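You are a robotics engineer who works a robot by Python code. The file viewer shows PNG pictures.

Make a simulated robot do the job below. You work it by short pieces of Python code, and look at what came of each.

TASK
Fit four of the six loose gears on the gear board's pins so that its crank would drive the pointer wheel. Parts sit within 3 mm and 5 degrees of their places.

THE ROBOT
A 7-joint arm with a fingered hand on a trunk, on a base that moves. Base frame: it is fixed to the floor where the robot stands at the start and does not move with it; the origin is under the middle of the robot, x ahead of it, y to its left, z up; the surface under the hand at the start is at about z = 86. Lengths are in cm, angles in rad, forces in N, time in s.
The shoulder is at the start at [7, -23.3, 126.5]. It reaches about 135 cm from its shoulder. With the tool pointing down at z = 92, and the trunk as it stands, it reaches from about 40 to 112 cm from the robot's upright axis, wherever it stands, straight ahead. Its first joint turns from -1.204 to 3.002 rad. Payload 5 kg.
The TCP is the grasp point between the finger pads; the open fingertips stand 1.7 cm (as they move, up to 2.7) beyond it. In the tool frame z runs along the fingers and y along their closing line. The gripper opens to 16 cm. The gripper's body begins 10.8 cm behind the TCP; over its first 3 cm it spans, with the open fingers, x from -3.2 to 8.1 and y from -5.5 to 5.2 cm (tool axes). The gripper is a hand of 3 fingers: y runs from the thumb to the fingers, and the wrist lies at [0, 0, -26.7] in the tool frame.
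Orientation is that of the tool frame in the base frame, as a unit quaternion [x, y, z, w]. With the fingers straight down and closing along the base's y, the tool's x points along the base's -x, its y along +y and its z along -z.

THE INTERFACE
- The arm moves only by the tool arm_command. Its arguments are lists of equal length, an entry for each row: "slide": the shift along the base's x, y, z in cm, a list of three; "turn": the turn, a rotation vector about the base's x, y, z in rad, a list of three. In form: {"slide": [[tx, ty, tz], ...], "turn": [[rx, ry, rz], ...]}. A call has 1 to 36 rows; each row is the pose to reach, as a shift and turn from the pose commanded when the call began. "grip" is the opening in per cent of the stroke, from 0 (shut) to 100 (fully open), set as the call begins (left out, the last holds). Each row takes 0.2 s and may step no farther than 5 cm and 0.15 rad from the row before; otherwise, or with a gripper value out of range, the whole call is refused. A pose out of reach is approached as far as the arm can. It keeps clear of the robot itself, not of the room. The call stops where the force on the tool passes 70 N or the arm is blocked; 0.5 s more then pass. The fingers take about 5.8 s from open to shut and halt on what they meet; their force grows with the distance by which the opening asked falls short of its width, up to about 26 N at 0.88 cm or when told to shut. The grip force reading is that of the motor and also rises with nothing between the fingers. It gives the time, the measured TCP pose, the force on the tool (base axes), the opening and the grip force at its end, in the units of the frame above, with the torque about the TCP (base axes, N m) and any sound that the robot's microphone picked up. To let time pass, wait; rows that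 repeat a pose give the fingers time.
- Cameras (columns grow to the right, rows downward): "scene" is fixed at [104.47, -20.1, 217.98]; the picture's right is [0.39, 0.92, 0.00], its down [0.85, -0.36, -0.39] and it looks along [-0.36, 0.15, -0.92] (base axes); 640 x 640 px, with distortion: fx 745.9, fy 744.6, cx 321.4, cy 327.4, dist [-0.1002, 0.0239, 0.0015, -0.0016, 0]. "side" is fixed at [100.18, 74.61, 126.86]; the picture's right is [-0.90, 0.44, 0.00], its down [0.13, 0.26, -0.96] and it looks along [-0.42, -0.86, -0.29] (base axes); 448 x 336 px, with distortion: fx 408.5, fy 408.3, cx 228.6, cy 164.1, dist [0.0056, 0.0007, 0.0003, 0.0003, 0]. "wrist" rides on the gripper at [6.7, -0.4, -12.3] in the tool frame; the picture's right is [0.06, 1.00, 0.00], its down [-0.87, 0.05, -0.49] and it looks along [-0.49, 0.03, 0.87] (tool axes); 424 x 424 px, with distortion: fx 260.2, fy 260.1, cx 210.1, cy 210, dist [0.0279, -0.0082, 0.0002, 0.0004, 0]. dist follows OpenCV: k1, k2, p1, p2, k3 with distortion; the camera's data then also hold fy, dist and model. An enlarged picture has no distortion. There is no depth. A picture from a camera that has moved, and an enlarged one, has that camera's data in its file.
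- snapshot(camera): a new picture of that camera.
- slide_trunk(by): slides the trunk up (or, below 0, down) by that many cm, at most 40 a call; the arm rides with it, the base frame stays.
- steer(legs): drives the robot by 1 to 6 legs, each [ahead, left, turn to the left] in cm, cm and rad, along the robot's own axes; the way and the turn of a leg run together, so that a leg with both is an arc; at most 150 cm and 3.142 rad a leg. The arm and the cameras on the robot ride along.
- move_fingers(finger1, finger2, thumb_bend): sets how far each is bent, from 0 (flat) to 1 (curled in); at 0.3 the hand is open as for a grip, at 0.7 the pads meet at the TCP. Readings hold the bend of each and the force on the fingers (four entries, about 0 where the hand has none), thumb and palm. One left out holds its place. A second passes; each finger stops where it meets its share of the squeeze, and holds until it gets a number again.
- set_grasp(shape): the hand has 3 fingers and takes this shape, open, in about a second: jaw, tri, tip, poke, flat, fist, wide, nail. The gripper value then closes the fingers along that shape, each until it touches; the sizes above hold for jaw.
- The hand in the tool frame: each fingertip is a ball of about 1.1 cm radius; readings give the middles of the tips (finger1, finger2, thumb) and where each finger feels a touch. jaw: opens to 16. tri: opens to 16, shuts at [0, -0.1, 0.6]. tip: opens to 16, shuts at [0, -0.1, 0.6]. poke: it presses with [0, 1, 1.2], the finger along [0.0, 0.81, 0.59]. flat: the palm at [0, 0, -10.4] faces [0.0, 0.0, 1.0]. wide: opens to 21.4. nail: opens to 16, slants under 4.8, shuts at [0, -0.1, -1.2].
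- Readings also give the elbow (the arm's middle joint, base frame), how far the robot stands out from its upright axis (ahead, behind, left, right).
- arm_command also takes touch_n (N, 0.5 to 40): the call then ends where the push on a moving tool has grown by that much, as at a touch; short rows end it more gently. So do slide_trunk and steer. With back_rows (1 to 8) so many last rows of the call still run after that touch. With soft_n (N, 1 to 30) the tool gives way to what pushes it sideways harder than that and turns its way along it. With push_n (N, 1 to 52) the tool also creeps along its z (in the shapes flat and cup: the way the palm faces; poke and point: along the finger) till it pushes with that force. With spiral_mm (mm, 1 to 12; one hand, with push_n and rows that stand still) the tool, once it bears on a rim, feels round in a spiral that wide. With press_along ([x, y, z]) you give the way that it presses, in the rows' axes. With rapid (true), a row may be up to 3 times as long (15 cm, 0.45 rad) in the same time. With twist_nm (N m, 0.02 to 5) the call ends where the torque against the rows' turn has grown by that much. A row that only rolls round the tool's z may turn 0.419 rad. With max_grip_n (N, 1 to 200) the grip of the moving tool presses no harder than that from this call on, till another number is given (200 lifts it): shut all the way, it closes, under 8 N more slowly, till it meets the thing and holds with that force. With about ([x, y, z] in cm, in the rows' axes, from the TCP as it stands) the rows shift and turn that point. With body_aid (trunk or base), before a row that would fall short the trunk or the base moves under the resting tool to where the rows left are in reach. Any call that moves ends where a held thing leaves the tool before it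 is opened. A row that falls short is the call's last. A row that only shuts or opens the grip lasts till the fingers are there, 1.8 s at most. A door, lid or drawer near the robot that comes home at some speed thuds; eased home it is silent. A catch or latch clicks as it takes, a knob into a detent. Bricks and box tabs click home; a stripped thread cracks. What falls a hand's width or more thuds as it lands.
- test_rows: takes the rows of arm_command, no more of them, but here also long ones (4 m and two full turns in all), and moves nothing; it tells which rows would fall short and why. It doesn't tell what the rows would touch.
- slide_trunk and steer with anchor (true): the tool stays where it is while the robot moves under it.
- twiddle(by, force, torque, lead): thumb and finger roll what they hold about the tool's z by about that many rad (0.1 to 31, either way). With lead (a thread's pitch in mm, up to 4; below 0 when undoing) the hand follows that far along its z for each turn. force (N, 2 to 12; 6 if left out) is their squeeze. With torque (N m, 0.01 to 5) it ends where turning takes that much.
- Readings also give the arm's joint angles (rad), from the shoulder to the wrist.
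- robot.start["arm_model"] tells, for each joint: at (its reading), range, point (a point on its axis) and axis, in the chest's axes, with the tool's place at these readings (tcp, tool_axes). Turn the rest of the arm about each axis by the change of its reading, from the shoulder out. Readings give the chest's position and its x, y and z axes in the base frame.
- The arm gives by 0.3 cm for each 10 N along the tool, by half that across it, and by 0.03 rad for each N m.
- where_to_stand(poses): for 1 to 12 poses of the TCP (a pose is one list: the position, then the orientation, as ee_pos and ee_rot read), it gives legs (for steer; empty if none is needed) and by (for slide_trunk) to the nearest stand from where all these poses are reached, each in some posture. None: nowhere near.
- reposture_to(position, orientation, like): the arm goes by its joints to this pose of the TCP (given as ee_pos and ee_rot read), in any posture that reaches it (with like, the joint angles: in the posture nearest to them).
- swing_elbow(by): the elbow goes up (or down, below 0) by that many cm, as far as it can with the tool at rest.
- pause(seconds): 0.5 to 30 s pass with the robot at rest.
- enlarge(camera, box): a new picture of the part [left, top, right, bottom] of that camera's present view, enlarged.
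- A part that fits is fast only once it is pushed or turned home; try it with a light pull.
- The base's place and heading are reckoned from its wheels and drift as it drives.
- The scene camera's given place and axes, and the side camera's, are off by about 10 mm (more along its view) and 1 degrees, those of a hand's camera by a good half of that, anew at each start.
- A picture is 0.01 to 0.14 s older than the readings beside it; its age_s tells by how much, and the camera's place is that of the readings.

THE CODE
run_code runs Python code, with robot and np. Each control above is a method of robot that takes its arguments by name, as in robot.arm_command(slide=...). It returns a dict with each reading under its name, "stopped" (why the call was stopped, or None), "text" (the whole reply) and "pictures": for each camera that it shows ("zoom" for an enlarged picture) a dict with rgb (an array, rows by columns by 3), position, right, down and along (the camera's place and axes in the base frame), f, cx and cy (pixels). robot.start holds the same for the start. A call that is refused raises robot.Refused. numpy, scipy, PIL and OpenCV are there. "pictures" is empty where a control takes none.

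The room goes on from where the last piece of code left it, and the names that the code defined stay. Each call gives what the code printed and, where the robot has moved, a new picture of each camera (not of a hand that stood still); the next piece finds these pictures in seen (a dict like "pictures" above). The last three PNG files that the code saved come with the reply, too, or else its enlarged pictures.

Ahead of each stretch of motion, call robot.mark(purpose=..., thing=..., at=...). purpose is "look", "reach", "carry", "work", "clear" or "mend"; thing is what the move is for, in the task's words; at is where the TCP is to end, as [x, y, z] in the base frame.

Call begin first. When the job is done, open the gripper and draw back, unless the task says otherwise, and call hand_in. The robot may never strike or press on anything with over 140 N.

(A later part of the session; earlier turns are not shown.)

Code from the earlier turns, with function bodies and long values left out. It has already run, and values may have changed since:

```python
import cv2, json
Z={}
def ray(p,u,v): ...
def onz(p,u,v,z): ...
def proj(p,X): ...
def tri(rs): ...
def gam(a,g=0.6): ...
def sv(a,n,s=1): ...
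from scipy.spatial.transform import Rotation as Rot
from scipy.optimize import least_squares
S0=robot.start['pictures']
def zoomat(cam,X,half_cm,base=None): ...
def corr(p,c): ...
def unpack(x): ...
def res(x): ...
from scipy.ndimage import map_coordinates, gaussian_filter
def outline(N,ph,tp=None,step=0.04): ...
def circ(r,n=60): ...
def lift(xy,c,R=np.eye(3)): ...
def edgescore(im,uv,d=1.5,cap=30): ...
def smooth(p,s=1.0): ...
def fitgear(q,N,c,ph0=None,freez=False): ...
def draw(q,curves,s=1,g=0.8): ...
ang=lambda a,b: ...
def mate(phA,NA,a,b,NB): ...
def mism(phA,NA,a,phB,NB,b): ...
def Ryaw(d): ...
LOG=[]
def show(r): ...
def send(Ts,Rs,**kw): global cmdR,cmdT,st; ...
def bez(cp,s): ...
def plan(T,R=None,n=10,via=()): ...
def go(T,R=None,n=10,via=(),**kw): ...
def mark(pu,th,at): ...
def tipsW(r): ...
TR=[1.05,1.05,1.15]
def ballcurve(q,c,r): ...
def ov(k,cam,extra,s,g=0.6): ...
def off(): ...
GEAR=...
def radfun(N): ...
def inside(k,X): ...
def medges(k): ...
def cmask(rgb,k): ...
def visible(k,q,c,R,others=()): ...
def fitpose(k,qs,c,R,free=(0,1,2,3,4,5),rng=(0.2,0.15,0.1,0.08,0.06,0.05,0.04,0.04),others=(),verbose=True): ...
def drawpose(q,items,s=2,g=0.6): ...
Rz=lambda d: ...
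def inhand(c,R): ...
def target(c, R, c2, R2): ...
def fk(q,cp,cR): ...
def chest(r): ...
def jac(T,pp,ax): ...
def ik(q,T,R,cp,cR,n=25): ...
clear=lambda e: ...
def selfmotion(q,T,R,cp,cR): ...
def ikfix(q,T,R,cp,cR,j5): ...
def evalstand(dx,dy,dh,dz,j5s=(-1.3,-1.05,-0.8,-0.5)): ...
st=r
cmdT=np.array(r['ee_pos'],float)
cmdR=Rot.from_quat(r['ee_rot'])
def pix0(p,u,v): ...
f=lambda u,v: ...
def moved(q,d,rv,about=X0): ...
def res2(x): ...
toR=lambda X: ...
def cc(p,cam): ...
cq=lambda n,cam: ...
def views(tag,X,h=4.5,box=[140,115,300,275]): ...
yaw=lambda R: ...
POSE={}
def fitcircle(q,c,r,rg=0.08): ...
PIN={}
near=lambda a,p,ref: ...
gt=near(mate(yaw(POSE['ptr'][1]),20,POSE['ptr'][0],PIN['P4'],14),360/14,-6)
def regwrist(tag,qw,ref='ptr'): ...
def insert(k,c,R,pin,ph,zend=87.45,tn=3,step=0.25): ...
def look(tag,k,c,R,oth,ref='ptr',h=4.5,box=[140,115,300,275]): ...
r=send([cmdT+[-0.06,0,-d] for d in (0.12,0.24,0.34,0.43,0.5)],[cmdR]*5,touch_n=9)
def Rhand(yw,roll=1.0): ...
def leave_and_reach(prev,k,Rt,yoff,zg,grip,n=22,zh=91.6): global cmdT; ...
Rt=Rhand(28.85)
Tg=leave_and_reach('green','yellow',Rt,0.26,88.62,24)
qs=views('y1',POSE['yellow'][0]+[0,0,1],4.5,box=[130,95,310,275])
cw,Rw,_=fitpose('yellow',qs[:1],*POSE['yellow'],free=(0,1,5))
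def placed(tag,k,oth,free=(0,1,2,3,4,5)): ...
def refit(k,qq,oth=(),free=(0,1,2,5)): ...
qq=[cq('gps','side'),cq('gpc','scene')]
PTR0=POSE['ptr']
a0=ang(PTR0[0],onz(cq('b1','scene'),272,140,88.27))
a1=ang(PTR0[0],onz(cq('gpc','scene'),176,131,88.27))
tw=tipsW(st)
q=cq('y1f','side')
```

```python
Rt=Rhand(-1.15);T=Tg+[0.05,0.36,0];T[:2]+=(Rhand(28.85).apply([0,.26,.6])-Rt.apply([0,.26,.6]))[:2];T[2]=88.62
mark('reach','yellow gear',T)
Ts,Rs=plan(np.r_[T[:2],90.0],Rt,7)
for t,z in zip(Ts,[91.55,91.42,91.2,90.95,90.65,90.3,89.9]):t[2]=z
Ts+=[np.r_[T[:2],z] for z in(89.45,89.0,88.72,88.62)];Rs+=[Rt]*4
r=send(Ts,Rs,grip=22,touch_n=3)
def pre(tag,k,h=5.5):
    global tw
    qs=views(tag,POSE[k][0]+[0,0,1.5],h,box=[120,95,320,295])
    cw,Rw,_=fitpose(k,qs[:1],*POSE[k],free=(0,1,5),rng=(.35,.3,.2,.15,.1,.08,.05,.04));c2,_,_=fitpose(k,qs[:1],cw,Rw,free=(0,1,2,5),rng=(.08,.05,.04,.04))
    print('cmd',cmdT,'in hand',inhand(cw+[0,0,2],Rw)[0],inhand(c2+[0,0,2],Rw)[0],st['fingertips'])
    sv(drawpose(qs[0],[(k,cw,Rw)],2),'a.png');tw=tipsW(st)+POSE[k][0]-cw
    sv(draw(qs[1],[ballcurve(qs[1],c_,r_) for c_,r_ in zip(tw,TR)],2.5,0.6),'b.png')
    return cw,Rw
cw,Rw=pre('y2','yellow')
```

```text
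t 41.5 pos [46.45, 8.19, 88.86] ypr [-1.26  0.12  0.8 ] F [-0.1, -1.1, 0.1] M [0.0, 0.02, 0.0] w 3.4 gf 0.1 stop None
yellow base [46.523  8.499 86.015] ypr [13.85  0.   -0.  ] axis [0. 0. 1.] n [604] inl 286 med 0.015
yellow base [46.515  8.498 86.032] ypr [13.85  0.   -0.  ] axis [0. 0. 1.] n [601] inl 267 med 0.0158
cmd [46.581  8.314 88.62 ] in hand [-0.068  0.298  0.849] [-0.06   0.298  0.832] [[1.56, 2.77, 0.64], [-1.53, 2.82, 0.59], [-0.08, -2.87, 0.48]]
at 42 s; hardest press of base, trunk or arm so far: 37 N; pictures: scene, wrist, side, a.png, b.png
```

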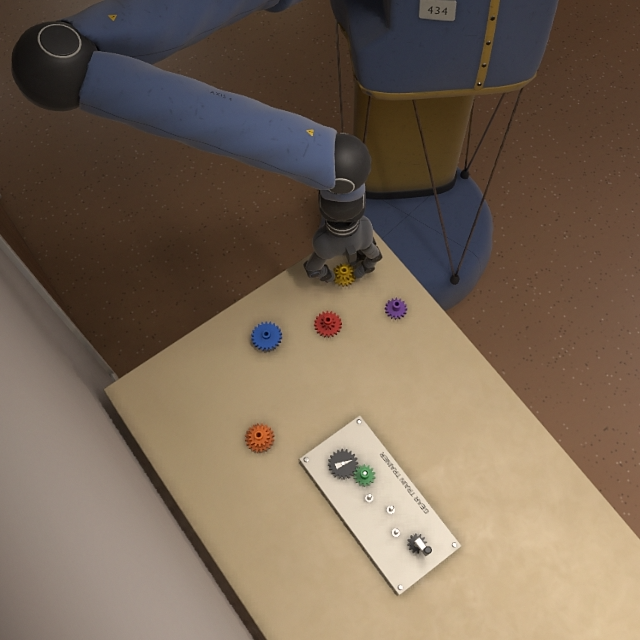

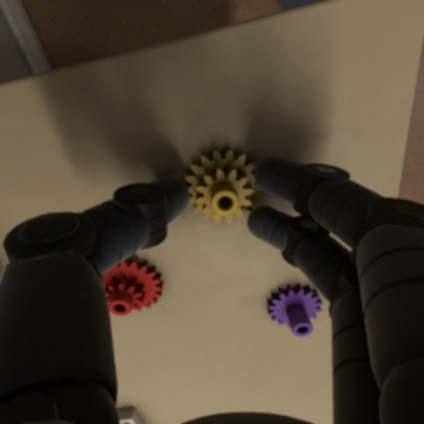

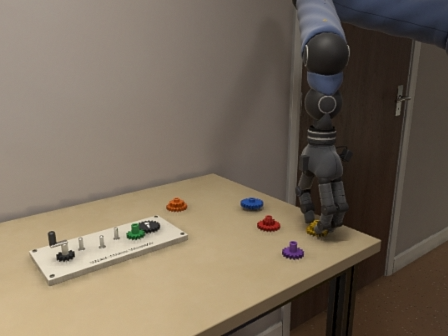

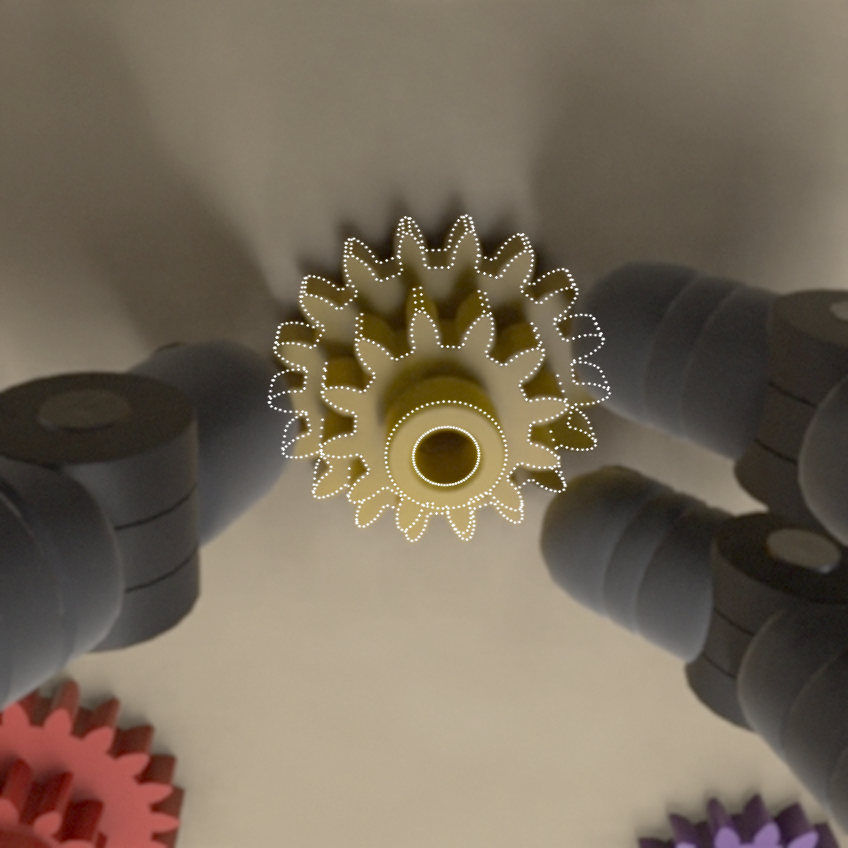

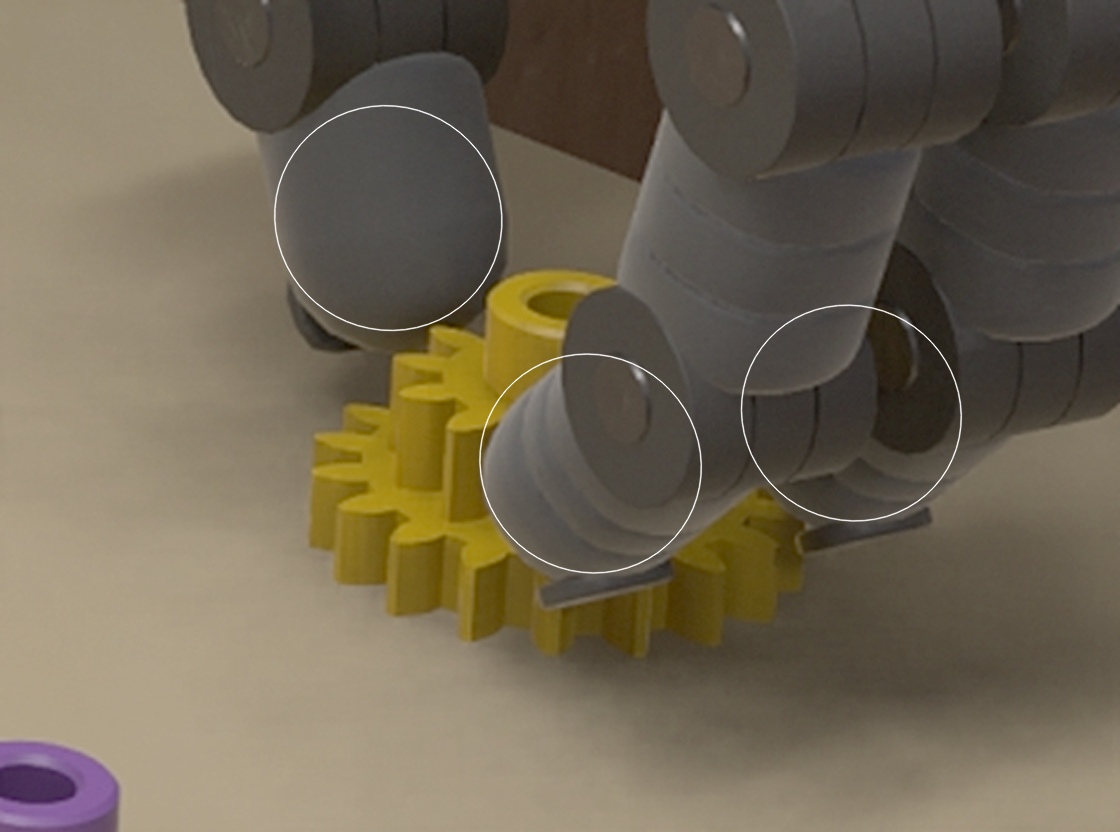

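```python
def fitball(q,c,r,rg=0.3):
    # refine the image centre of a fingertip ball on the part of its outline that faces away from the finger
    im=gaussian_filter((q['rgb']/255.)**0.6*255,(1,1,0));c=np.array(c,float)
    for g_ in (rg,rg/2,0.08,0.06):
        B_=ballcurve(q,c,r);n=(B_-c)/r;sel=n@fitball.axis<0.05;B_=B_[sel];n=n[sel];s=np.arange(-g_,g_,0.005);o=[];w=[]
        for b,nn in zip(B_,n):
            uv=proj(q,b+np.outer(s,nn));pr=np.stack([map_coordinates(im[...,i],[uv[:,1],uv[:,0]],order=1,mode='nearest') for i in range(3)],-1)
            gr=np.linalg.norm(gaussian_filter(pr,(3,0),order=(1,0),mode='nearest'),axis=1);o.append(s[np.argmax(gr)]);w.append(np.tanh(gr.max()))
        E=np.array([q['right'],q['down']]);d=c-q['position'];d/=np.linalg.norm(d);E=E-np.outer(E@d,d)
        x=least_squares(lambda x:(n@(x@E)-o)*np.array(w),[0,0],loss='cauchy',f_scale=0.03).x;c=c+x@E
    return c
def tiptri(tag,k,cw):
    qw=moved(cq(tag+'w','wrist'),POSE[k][0]-cw,[0,0,0]);qs_=cq(tag+'s','side');Rt=Rot.from_quat(st['ee_rot']);out=[]
    for i in(1,2):
        fitball.axis=Rt.apply([0,0.82,-0.57] if i<2 else [0,-0.5,-0.87]);rs=[]
        for q in(qw,qs_):
            b=fitball(q,tw[i],TR[i]);d=b-q['position'];rs.append((q['position'],d/np.linalg.norm(d)))
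        X,e=tri(rs);out.append(X);print('tip',i,X-POSE[k][0],np.round(e,3),'reading',tw[i]-POSE[k][0])
    sv(np.hstack([draw(qw,[ballcurve(qw,X,r_) for X,r_ in zip(out,TR[1:])],666/424,0.6),draw(qs_,[ballcurve(qs_,X,r_) for X,r_ in zip(out,TR[1:])],2,0.6)]),'a.png')
tiptri('y2','yellow',cw)
```

```text
tip 1 [1.51  2.551 2.141] [0.006 0.006] reading [1.518 2.485 2.291]
tip 2 [-0.085 -3.132  2.107] [0.024 0.024] reading [-0.057 -3.173  2.324]
at 42 s; hardest press of base, trunk or arm so far: 37 N; pictures: a.png
```

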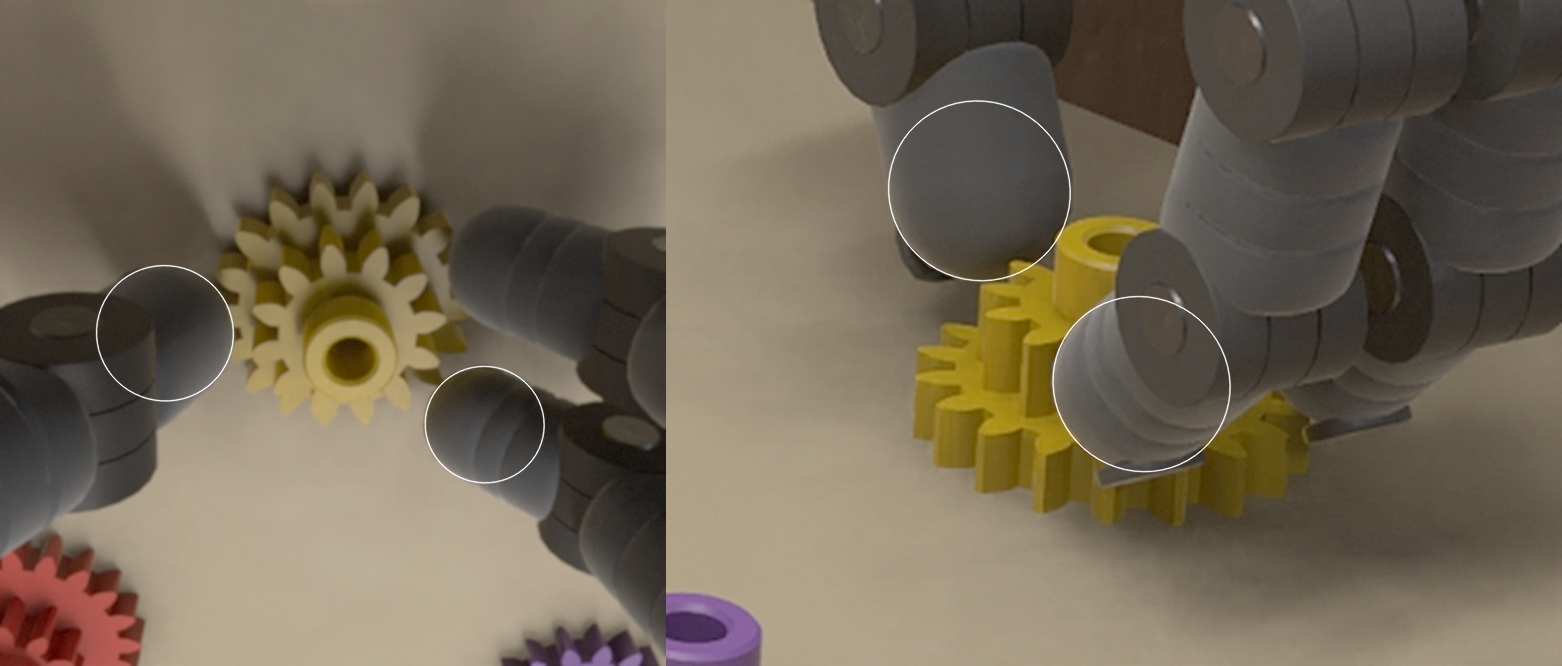

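```python
T=cmdT+[0.04,0,-0.11]
r=send([T]*5,[cmdR]*5,grip=12,max_grip_n=6)
print(r['fingertips'],r['finger forces'],r.get('touch'),r.get('mean force'))
qs=views('y3',POSE['yellow'][0]+[0,0,1.5],5)
c,R,_=fitpose('yellow',qs[1:],*POSE['yellow']);cw,Rw,_=fitpose('yellow',qs[:1],c+[0,.25,0],R,free=(0,1,3,4,5))
tw=tipsW(st)+c-cw;Y0=POSE['yellow'];POSE['yellow']=(c,R);tiptri('y3','yellow',cw)
```

```text
t 42.7 pos [46.49, 8.27, 88.67] ypr [-1.26  0.01  0.92] F [-0.8, -0.3, 2.6] M [0.04, -0.04, 0.0] w 2.4 gf 6.0 stop None
[[1.43, 2.3, 0.61], [-1.46, 2.38, 0.69], [0.01, -2.17, 0.54]] [2.2, 3.5, 0.0, 0.0, 5.7, 0.0] [[1.06, 1.51, 0.8], [-1.44, 2.1, 1.74], [0.01, -1.4, 0.65]] [-0.23, -0.06, 1.98]
yellow base [46.532  8.243 86.05 ] ypr [12.95  0.26 -0.44] axis [0.004 0.008 1.   ] n [496, 750] inl 734 med 0.0104
yellow base [46.572  8.534 86.05 ] ypr [12.48  0.32 -1.53] axis [0.006 0.027 1.   ] n [520] inl 227 med 0.0155
tip 1 [1.496 2.154 2.031] [0.011 0.011] reading [1.43  2.094 1.968]
tip 2 [-0.097 -2.413  1.897] [0.094 0.094] reading [-0.14  -2.424  2.045]
at 43 s; hardest press of base, trunk or arm so far: 37 N; pictures: scene, wrist, side, a.png
```

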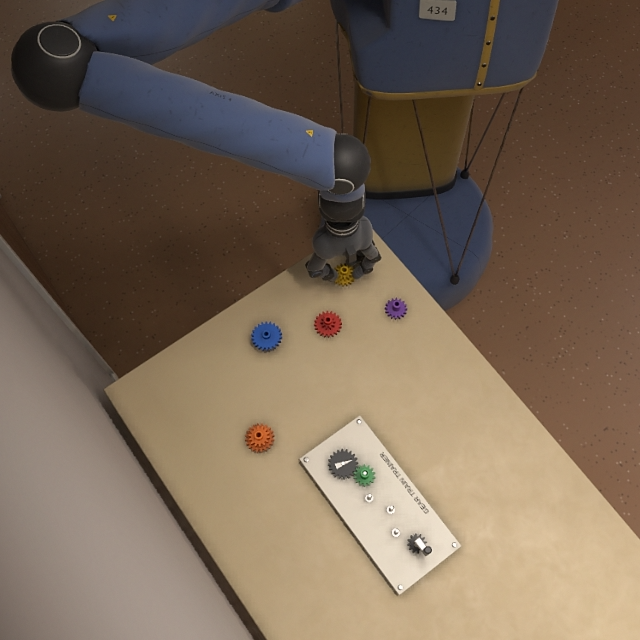

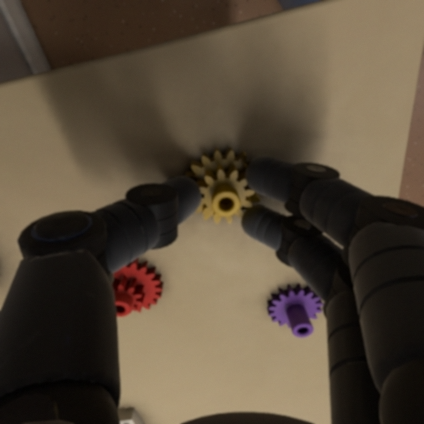

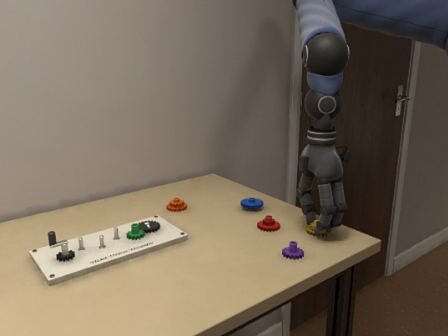

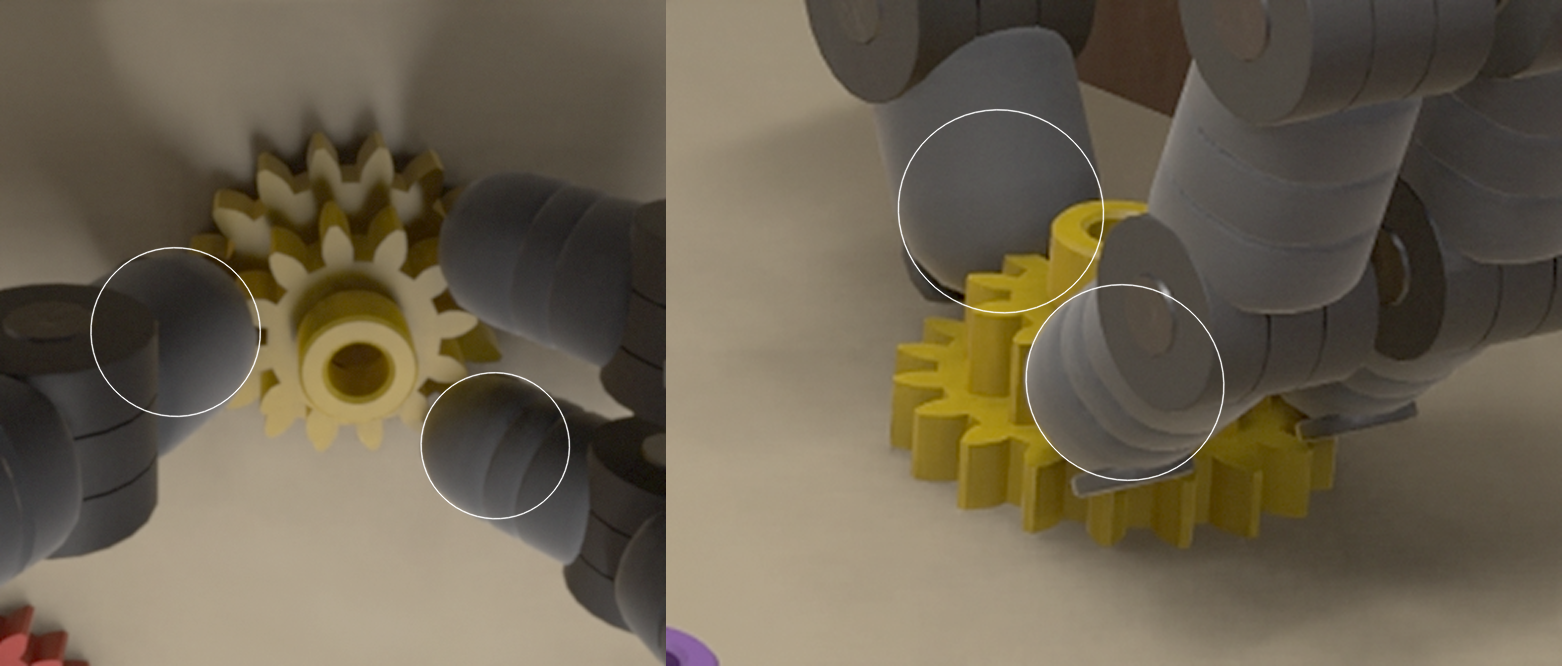

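```python
mark('carry','yellow gear',np.r_[PIN['P3']-[0,0.25],90.05])
r=send([cmdT+[0,0,d] for d in(0.1,0.25,0.5)],[cmdR]*3)
print(r['fingertips'],r['finger forces'],r.get('touch'))
qs=views('y4',c+[0,0,1.8],5)
c,R,_=fitpose('yellow',qs[1:],c+[0,0,.4],R)
sv(drawpose(qs[0],[],2),'a.png');sv(drawpose(qs[1],[('yellow',c,R)],2),'b.png');sv(drawpose(qs[2],[('yellow',c,R)],1.3),'c.png')
```

```text
t 43.6 pos [46.57, 8.16, 89.05] ypr [-1.26  0.12  0.92] F [-1.4, 0.8, 0.0] M [-0.02, 0.01, 0.02] w 2.32 gf 5.7 stop None
[[1.43, 2.3, 0.61], [-1.45, 2.26, 0.6], [0.01, -2.17, 0.54]] [1.9, 2.8, 0.0, 0.1, 5.0, 0.1] [[1.15, 1.61, 0.93], [-1.26, 1.46, 0.93], [-0.12, -1.31, 0.76]]
yellow base [46.672  8.212 86.412] ypr [12.52 -1.09 -1.66] axis [-0.019  0.029  0.999] n [510, 728] inl 757 med 0.0101
at 44 s; hardest press of base, trunk or arm so far: 37 N; pictures: scene, wrist, side, a.png, b.png, c.png
```

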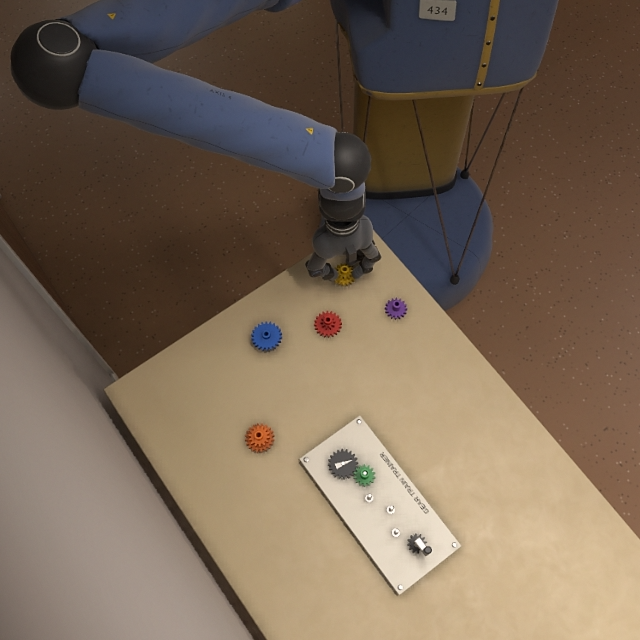

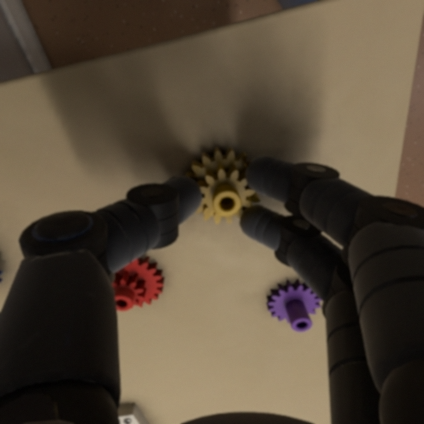

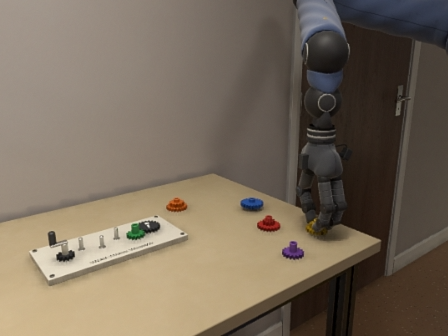

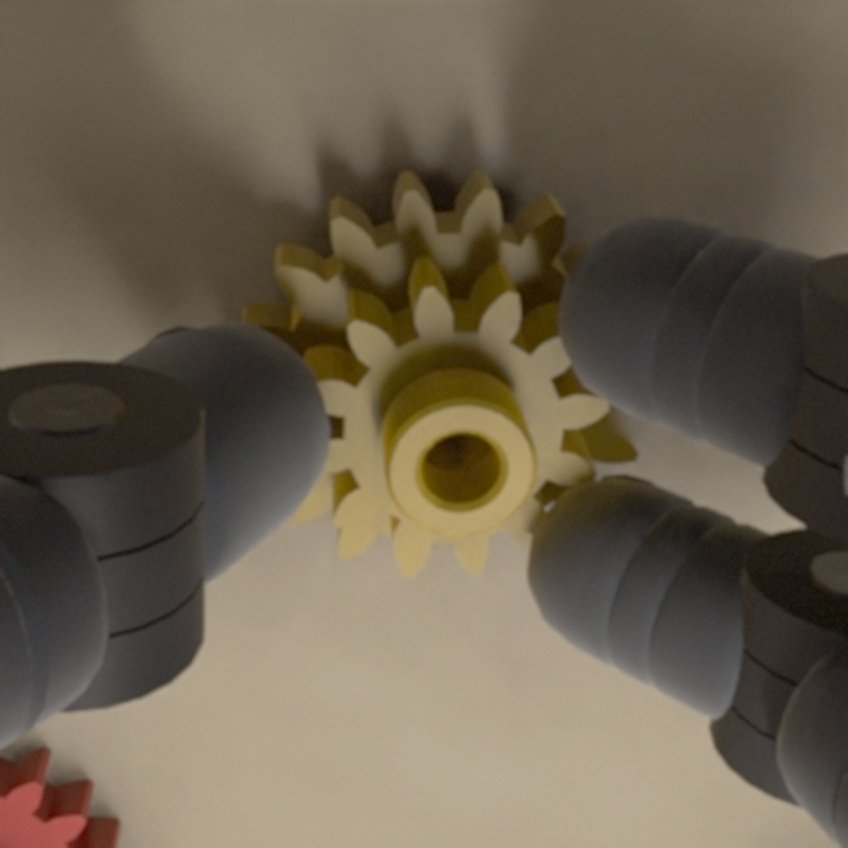

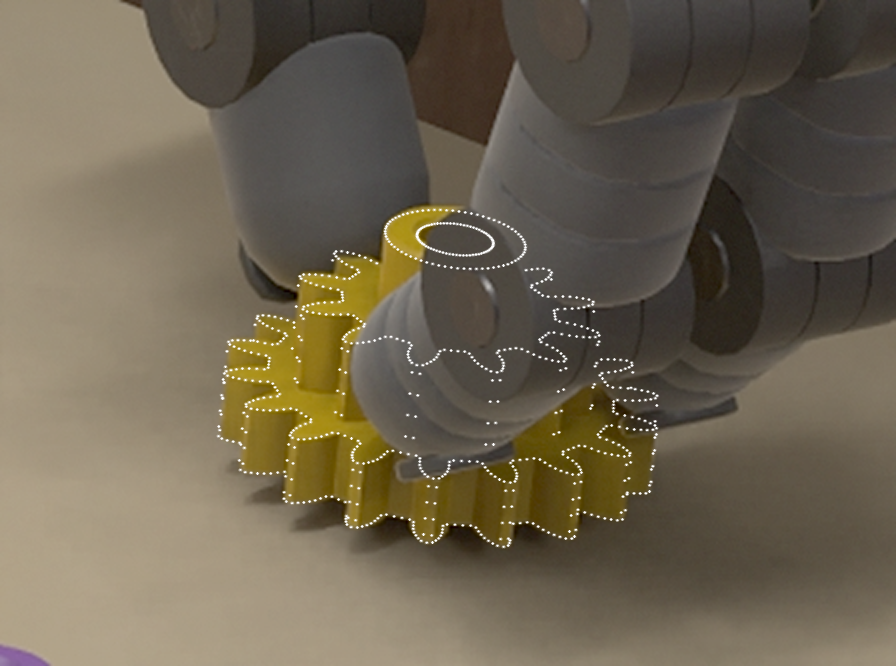

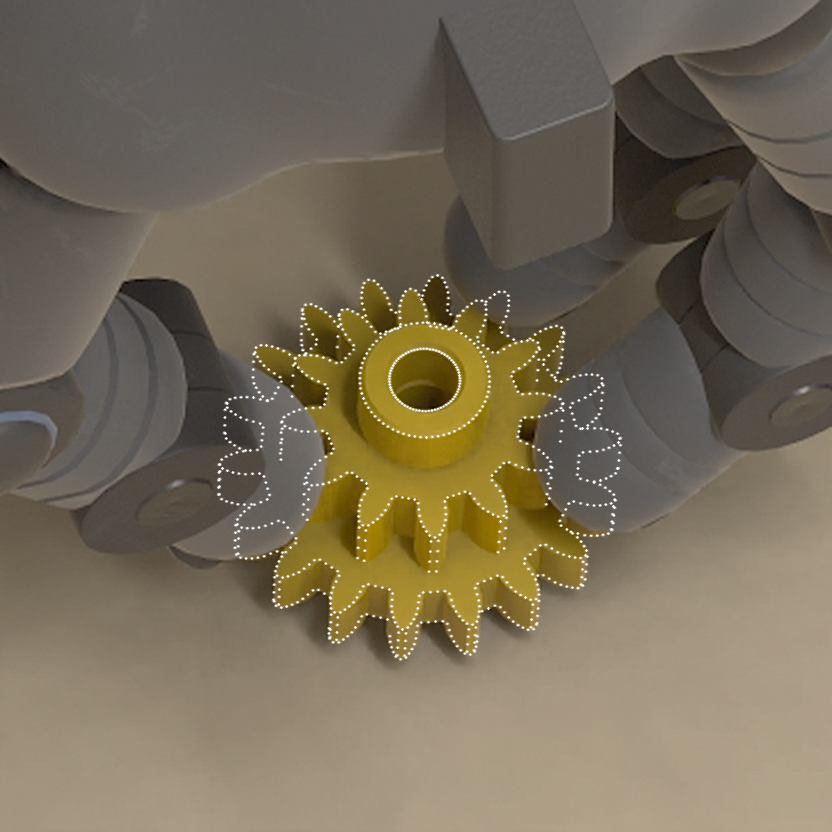

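```python
yt=8.18
def carry(k,c,R,pin,ph,comp,n=22):
    T,Rt=target(c,R,np.r_[pin,90.3],Rz(ph));T=T+comp
    Ts,Rs=plan(T,Rt,n,via=[cmdT+[0,0,6],cmdT+[0,0,8],T+[-4,1,3],T+[0,0,2.5]])
    t=robot.test_rows(slide=[(t-cmdT).tolist() for t in Ts],turn=[(R_*cmdR.inv()).as_rotvec().tolist() for R_ in Rs])['text'];print(t)
    print((np.array(Ts)+c-cmdT).round(1).tolist());assert t.startswith('every row')
    r=send(Ts,Rs);print(r['finger forces'],r.get('touch'),'clear',clear(r['elbow']))
carry('yellow',c,R,PIN['P3'],yt,[0.05,-0.3,0])
c,R,cf,Rf,qs=look('y5','yellow',np.r_[PIN['P3'],90.3],Rz(yt),['ptr','green'],h=5)
```

```text
every row is in reach
fingertips at the last pose, as now bent (base frame): [[87.5, -2.3, 92.5], [90.5, -2.6, 92.5], [88.6, -7.0, 92.4]]
[[46.7, 8.2, 86.7], [46.7, 8.2, 87.5], [46.9, 8.1, 88.8], [47.9, 7.8, 90.2], [49.7, 7.3, 91.3], [52.0, 6.6, 91.9], [54.5, 5.7, 92.4], [57.4, 4.9, 92.7], [60.3, 3.9, 92.9], [63.4, 3.0, 93.1], [66.5, 2.0, 93.1], [69.7, 1.0, 93.1], [72.8, 0.1, 93.1], [75.8, -0.8, 93.0], [78.6, -1.7, 92.9], [81.2, -2.5, 92.7], [83.6, -3.2, 92.5], [85.6, -3.8, 92.2], [87.2, -4.3, 91.8], [88.4, -4.7, 91.3], [88.8, -4.8, 90.6], [88.9, -4.8, 90.3]]
t 44.5 pos [46.68, 8.13, 91.29] ypr [-1.26  0.01  0.8 ] F [0.9, 0.2, -0.6] M [-0.02, 0.0, -0.02] w 1.74 gf 0.1 stop stopped in row 3: the held thing left the tool; the commanded pose is now the measured one
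[0.1, 0.0, 0.0, 0.0, 0.0, 0.0] None clear 15.591079999999998
ptr base [81.192 -6.433 87.443] ypr [-1.37  0.   -0.  ] axis [0. 0. 1.] n [21] inl 16 med 0.0058
wrist shift [0.376 0.048 0.   ] 0.86
yellow base [88.77  -4.426 90.3  ] ypr [ 8.18  0.   -0.  ] axis [0. 0. 1.] n [0, 0, 0] inl 6 med 0.0
yellow base [88.77  -4.426 90.3  ] ypr [ 8.18  0.   -0.  ] axis [0. 0. 1.] n [0, 0] inl 6 med 0.0
at 45 s; hardest press of base, trunk or arm so far: 37 N; pictures: scene, wrist, side, a.png, b.png, c.png
```

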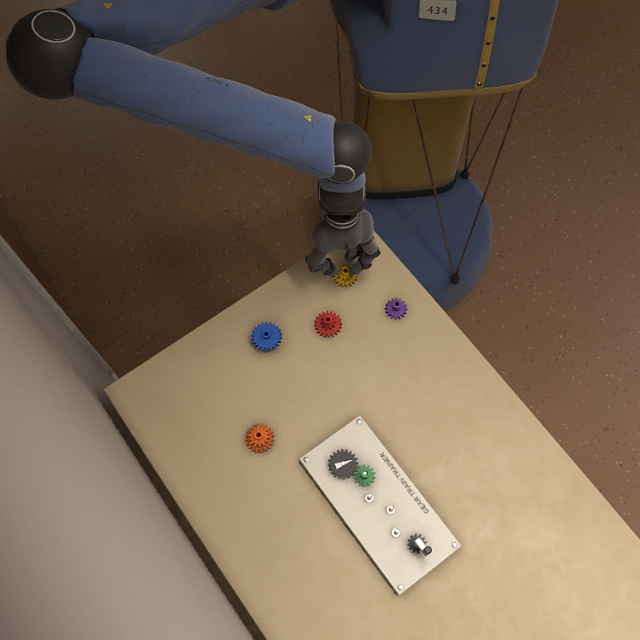

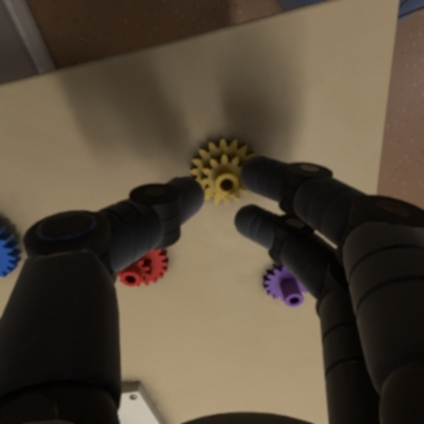

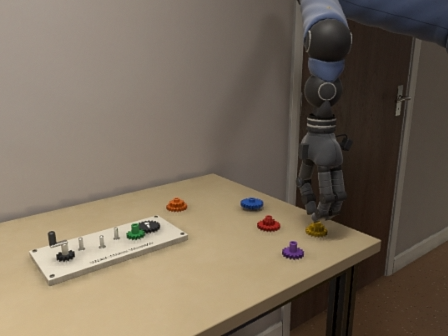

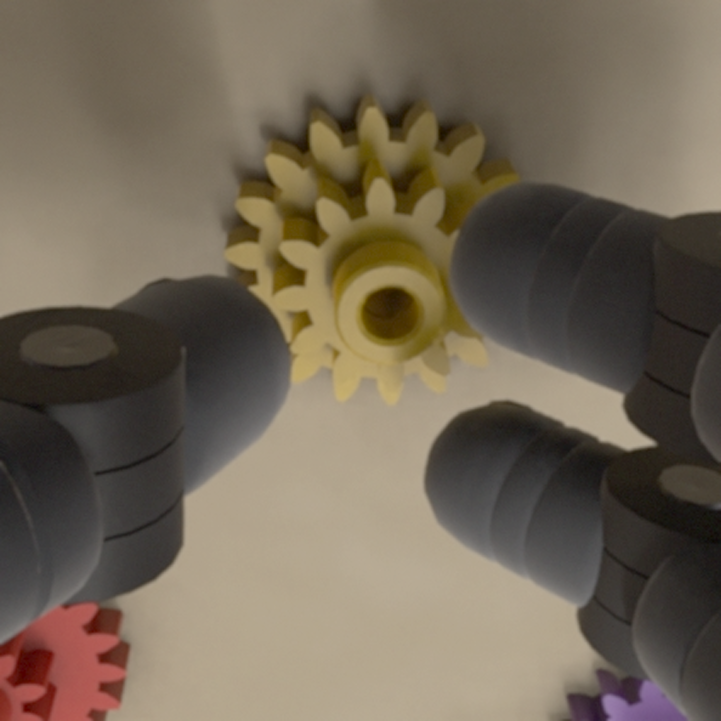

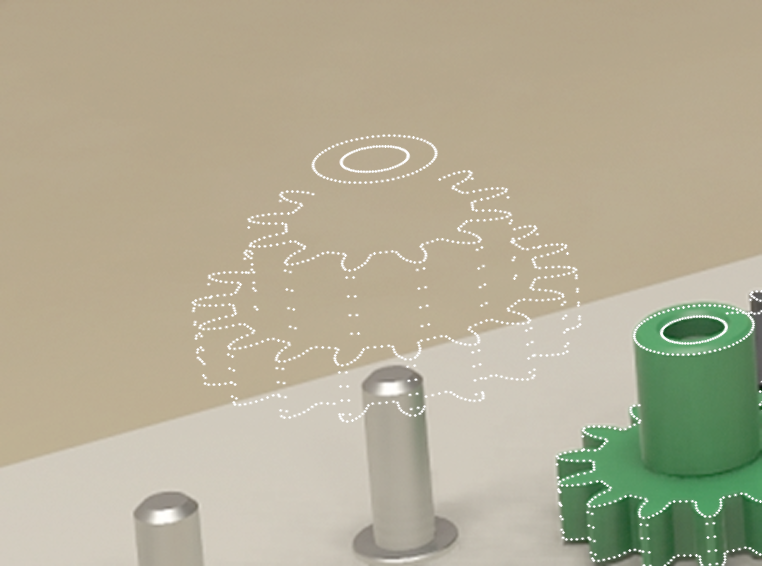

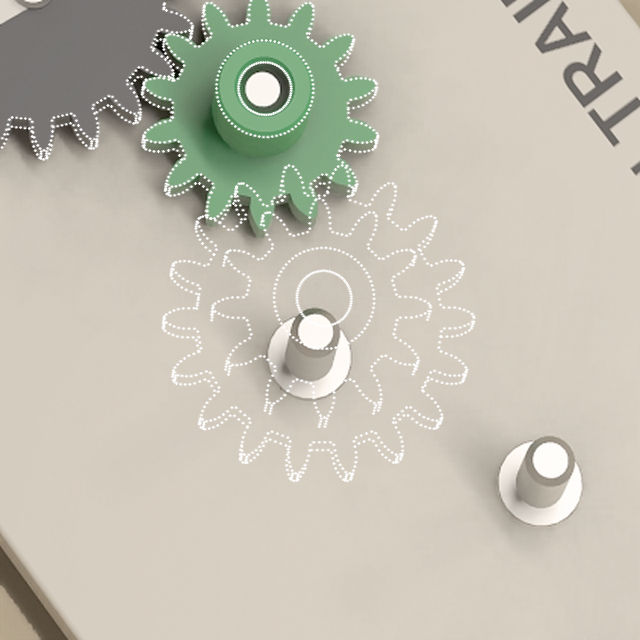

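```python
POSE['yellow']=(Y0[0]+[0.4,0,0],Rz(13))
mark('mend','yellow gear',np.r_[cmdT[:2],88])
r=robot.set_grasp(shape='nail');st=r;LOG.append(r);print(r['fingertips'],r['bend'],r['gripper_width'],r['time_s'])
n=int(np.ceil((r['gripper_width']-4.2)/2.76/0.2))
r=send([cmdT]*max(n,2),[cmdR]*max(n,2),grip=26,max_grip_n=200)
print(r['text'])
tw=tipsW(st)
qs=views('n1',tw.mean(0)-[0,0,1],9,box=[110,95,330,315])
sv(draw(qs[0],[],2,0.6),'a.png');sv(draw(qs[1],[],3,0.6),'b.png');sv(draw(qs[2],[],1.5,0.6),'c.png')
```

```text
[[1.44, 8.35, 0.91], [-1.49, 8.57, 0.78], [-0.05, -8.73, 0.71]] [0.33, 0.32, 0.32] 15.9 45.4
t 52.4 pos [46.7, 8.12, 91.24] ypr [-1.26  0.12  0.8 ] F [-0.1, -0.5, 0.3] M [-0.02, 0.0, 0.0] w 4.05 gf 0.1 stop None
time_s: 52.4
ee_pos: [46.7, 8.12, 91.24]
ee_rot: [0.011, 1.0, 0.007, -0.001]
ft_force: [-0.1, -0.5, 0.3]
mean force: [-0.06, -0.04, 0.06]
torque: [-0.02, 0.0, 0.0]
gripper_width: 4.05
gripper_force: 0.1
shape: nail
bend: [0.64, 0.64, 0.5]
finger forces: [0.1, 0.0, 0.1, 0.1, 0.1, 0.0]
fingertips: [[1.48, 3.12, -1.13], [-1.46, 3.1, -1.3], [0.0, -3.21, -1.36]]
joint angles: [2.061, 0.878, -2.176, 2.407, -1.192, 0.052, 1.161]
elbow: [25.51, -25.34, 142.87]
joints allow a turn about the tool's z of: [1.745, -4.014]
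trunk travel left (down, up): [-65.6, 28.4]
robot x, y, heading: [4.64, 48.35, -0.303]
stands out: [57.5, 28.0, 28.0, 74.7]
chest position: [5.14, 47.79, 126.62]
chest axes: [[0.9541, -0.2995, -0.0036], [0.2995, 0.9541, 0.0045], [0.0021, -0.0053, 1.0]]
hardest press of base, trunk or arm so far: 37 N
stops so far: 1
at 52 s; hardest press of base, trunk or arm so far: 37 N; pictures: scene, wrist, side, a.png, b.png, c.png
```

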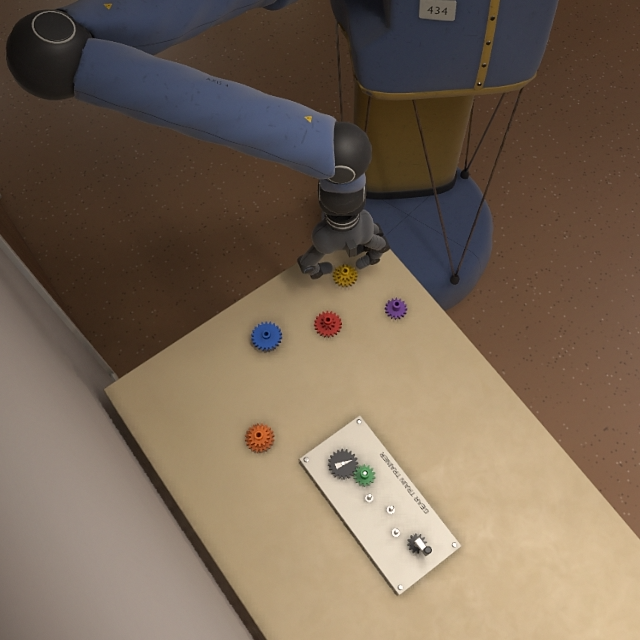

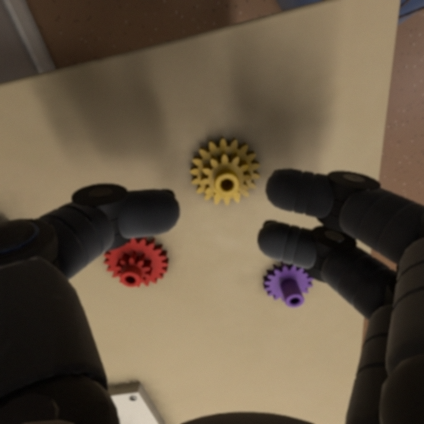

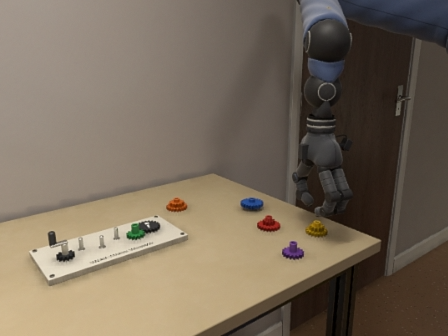

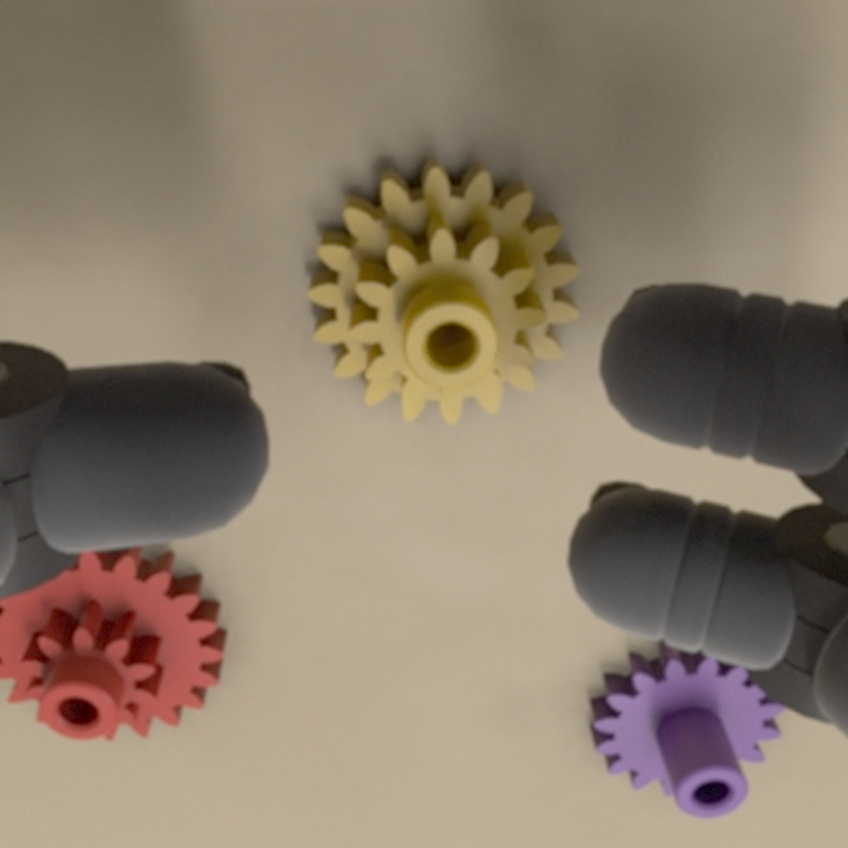

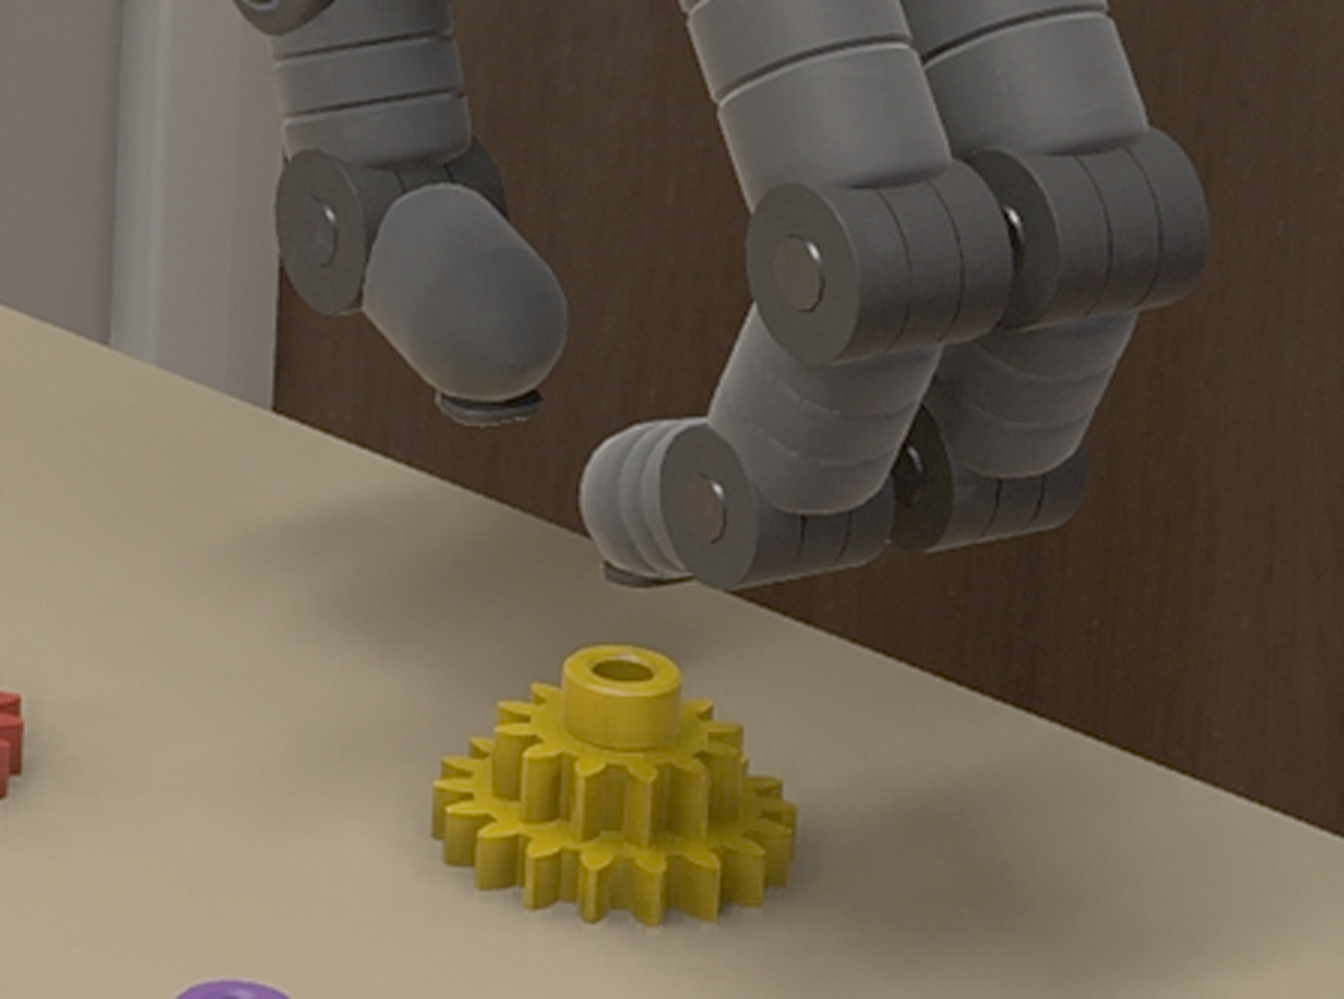

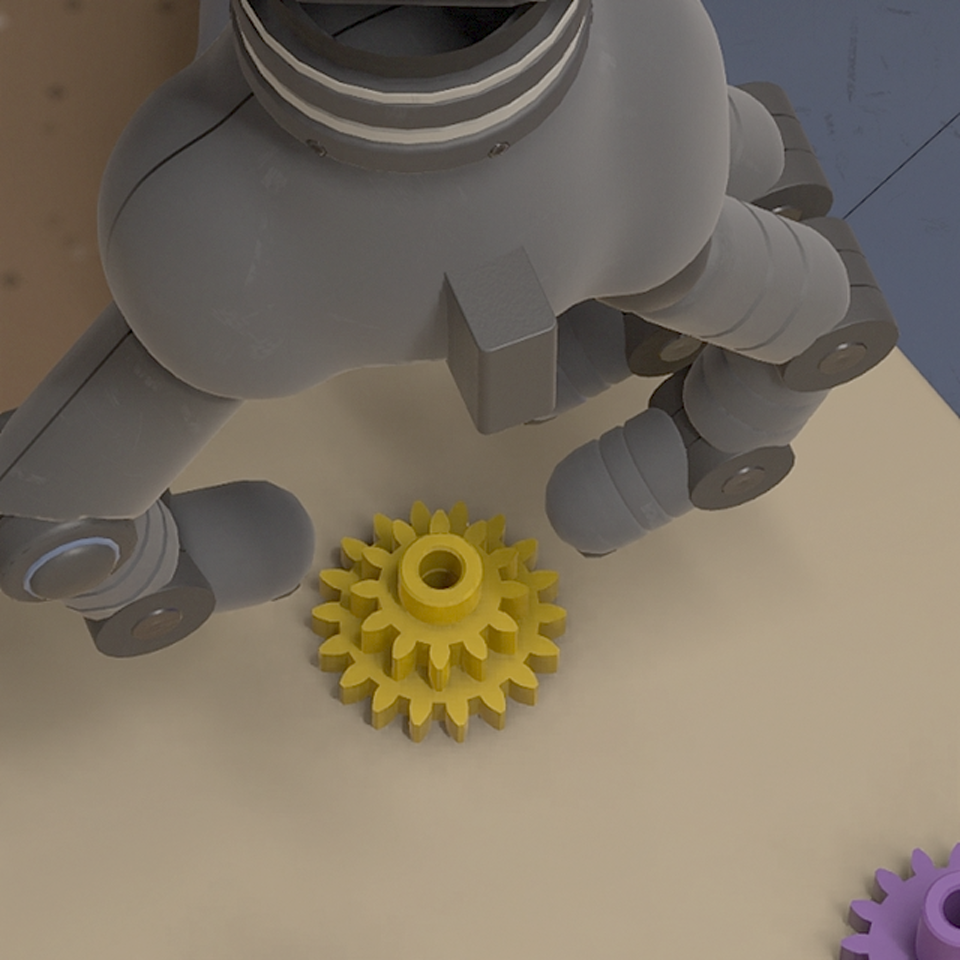

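```python
qs=views('y6',POSE['yellow'][0]+[0,0,1.3],3.5)
o=onz(cq('n1c','scene'),440/1.5,569/1.5,88.65);POSE['yellow']=(np.r_[o[:2],86.015],Rz(13))
POSE['yellow']=refit('yellow',qs[1:])
Wf=dict(S0['wrist']);Wf.update({a:qs[0][a] for a in('position','right','down','along')})
cw,Rw,_=fitpose('yellow',qs[:1],POSE['yellow'][0]+[0,.25,0],POSE['yellow'][1],free=(0,1,5));sh=POSE['yellow'][0]-cw
Rt=Rot.from_quat(st['ee_rot']);rows=[];NQ={}
for i in(1,2):
    X=tipsW(st)[i];fitball.axis=Rt.apply([0,0.96,-0.28] if i<2 else [0,-0.96,-0.28])
    q3=[moved(cc(zoomat('wrist',X,2.2,Wf),'wrist'),sh,[0,0,0]),cc(zoomat('side',X+sh,2.9,cc(S0['side'],'side')),'side'),cc(zoomat('scene',X+sh,2.2,cc(S0['scene'],'scene')),'scene')]
    rs=[]
    for q in q3:
        d=fitball(q,X+sh,TR[i])-q['position'];rs.append((q['position'],d/np.linalg.norm(d)))
    Xc,e=tri(rs);print(i,Xc,np.round(e,3),X+sh);NQ[i]=(Xc,q3)
    sg=-1 if i<2 else 1
    grid=[Xc+Rt.apply([[-.6,sg*f,d],[.6,sg*f,d],[.6,-sg*.4,d],[-.6,-sg*.4,d]]) for f,d in[(0.7,1.1 if i<2 else 1.25)]]
    ims=[draw(q,[ballcurve(q,Xc,TR[i])]+grid,560/q['rgb'].shape[0],0.55) for q in q3];rows.append(np.hstack([im[:560] for im in ims]))
sv(np.vstack(rows),'a.png')
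```

```text
yellow base [46.765  8.37  86.024] ypr [ 7.46  0.   -0.  ] axis [0. 0. 1.] n [798, 1002] inl 1026 med 0.0097
yellow base [46.718  8.712 86.024] ypr [ 7.57  0.   -0.  ] axis [0. 0. 1.] n [634] inl 262 med 0.0148
1 [48.26  10.963 92.416] [0.024 0.023 0.027] [48.277 10.826 92.58 ]
2 [46.668  4.596 92.46 ] [0.007 0.011 0.011] [46.679  4.55  92.555]
at 52 s; hardest press of base, trunk or arm so far: 37 N; pictures: a.png
```

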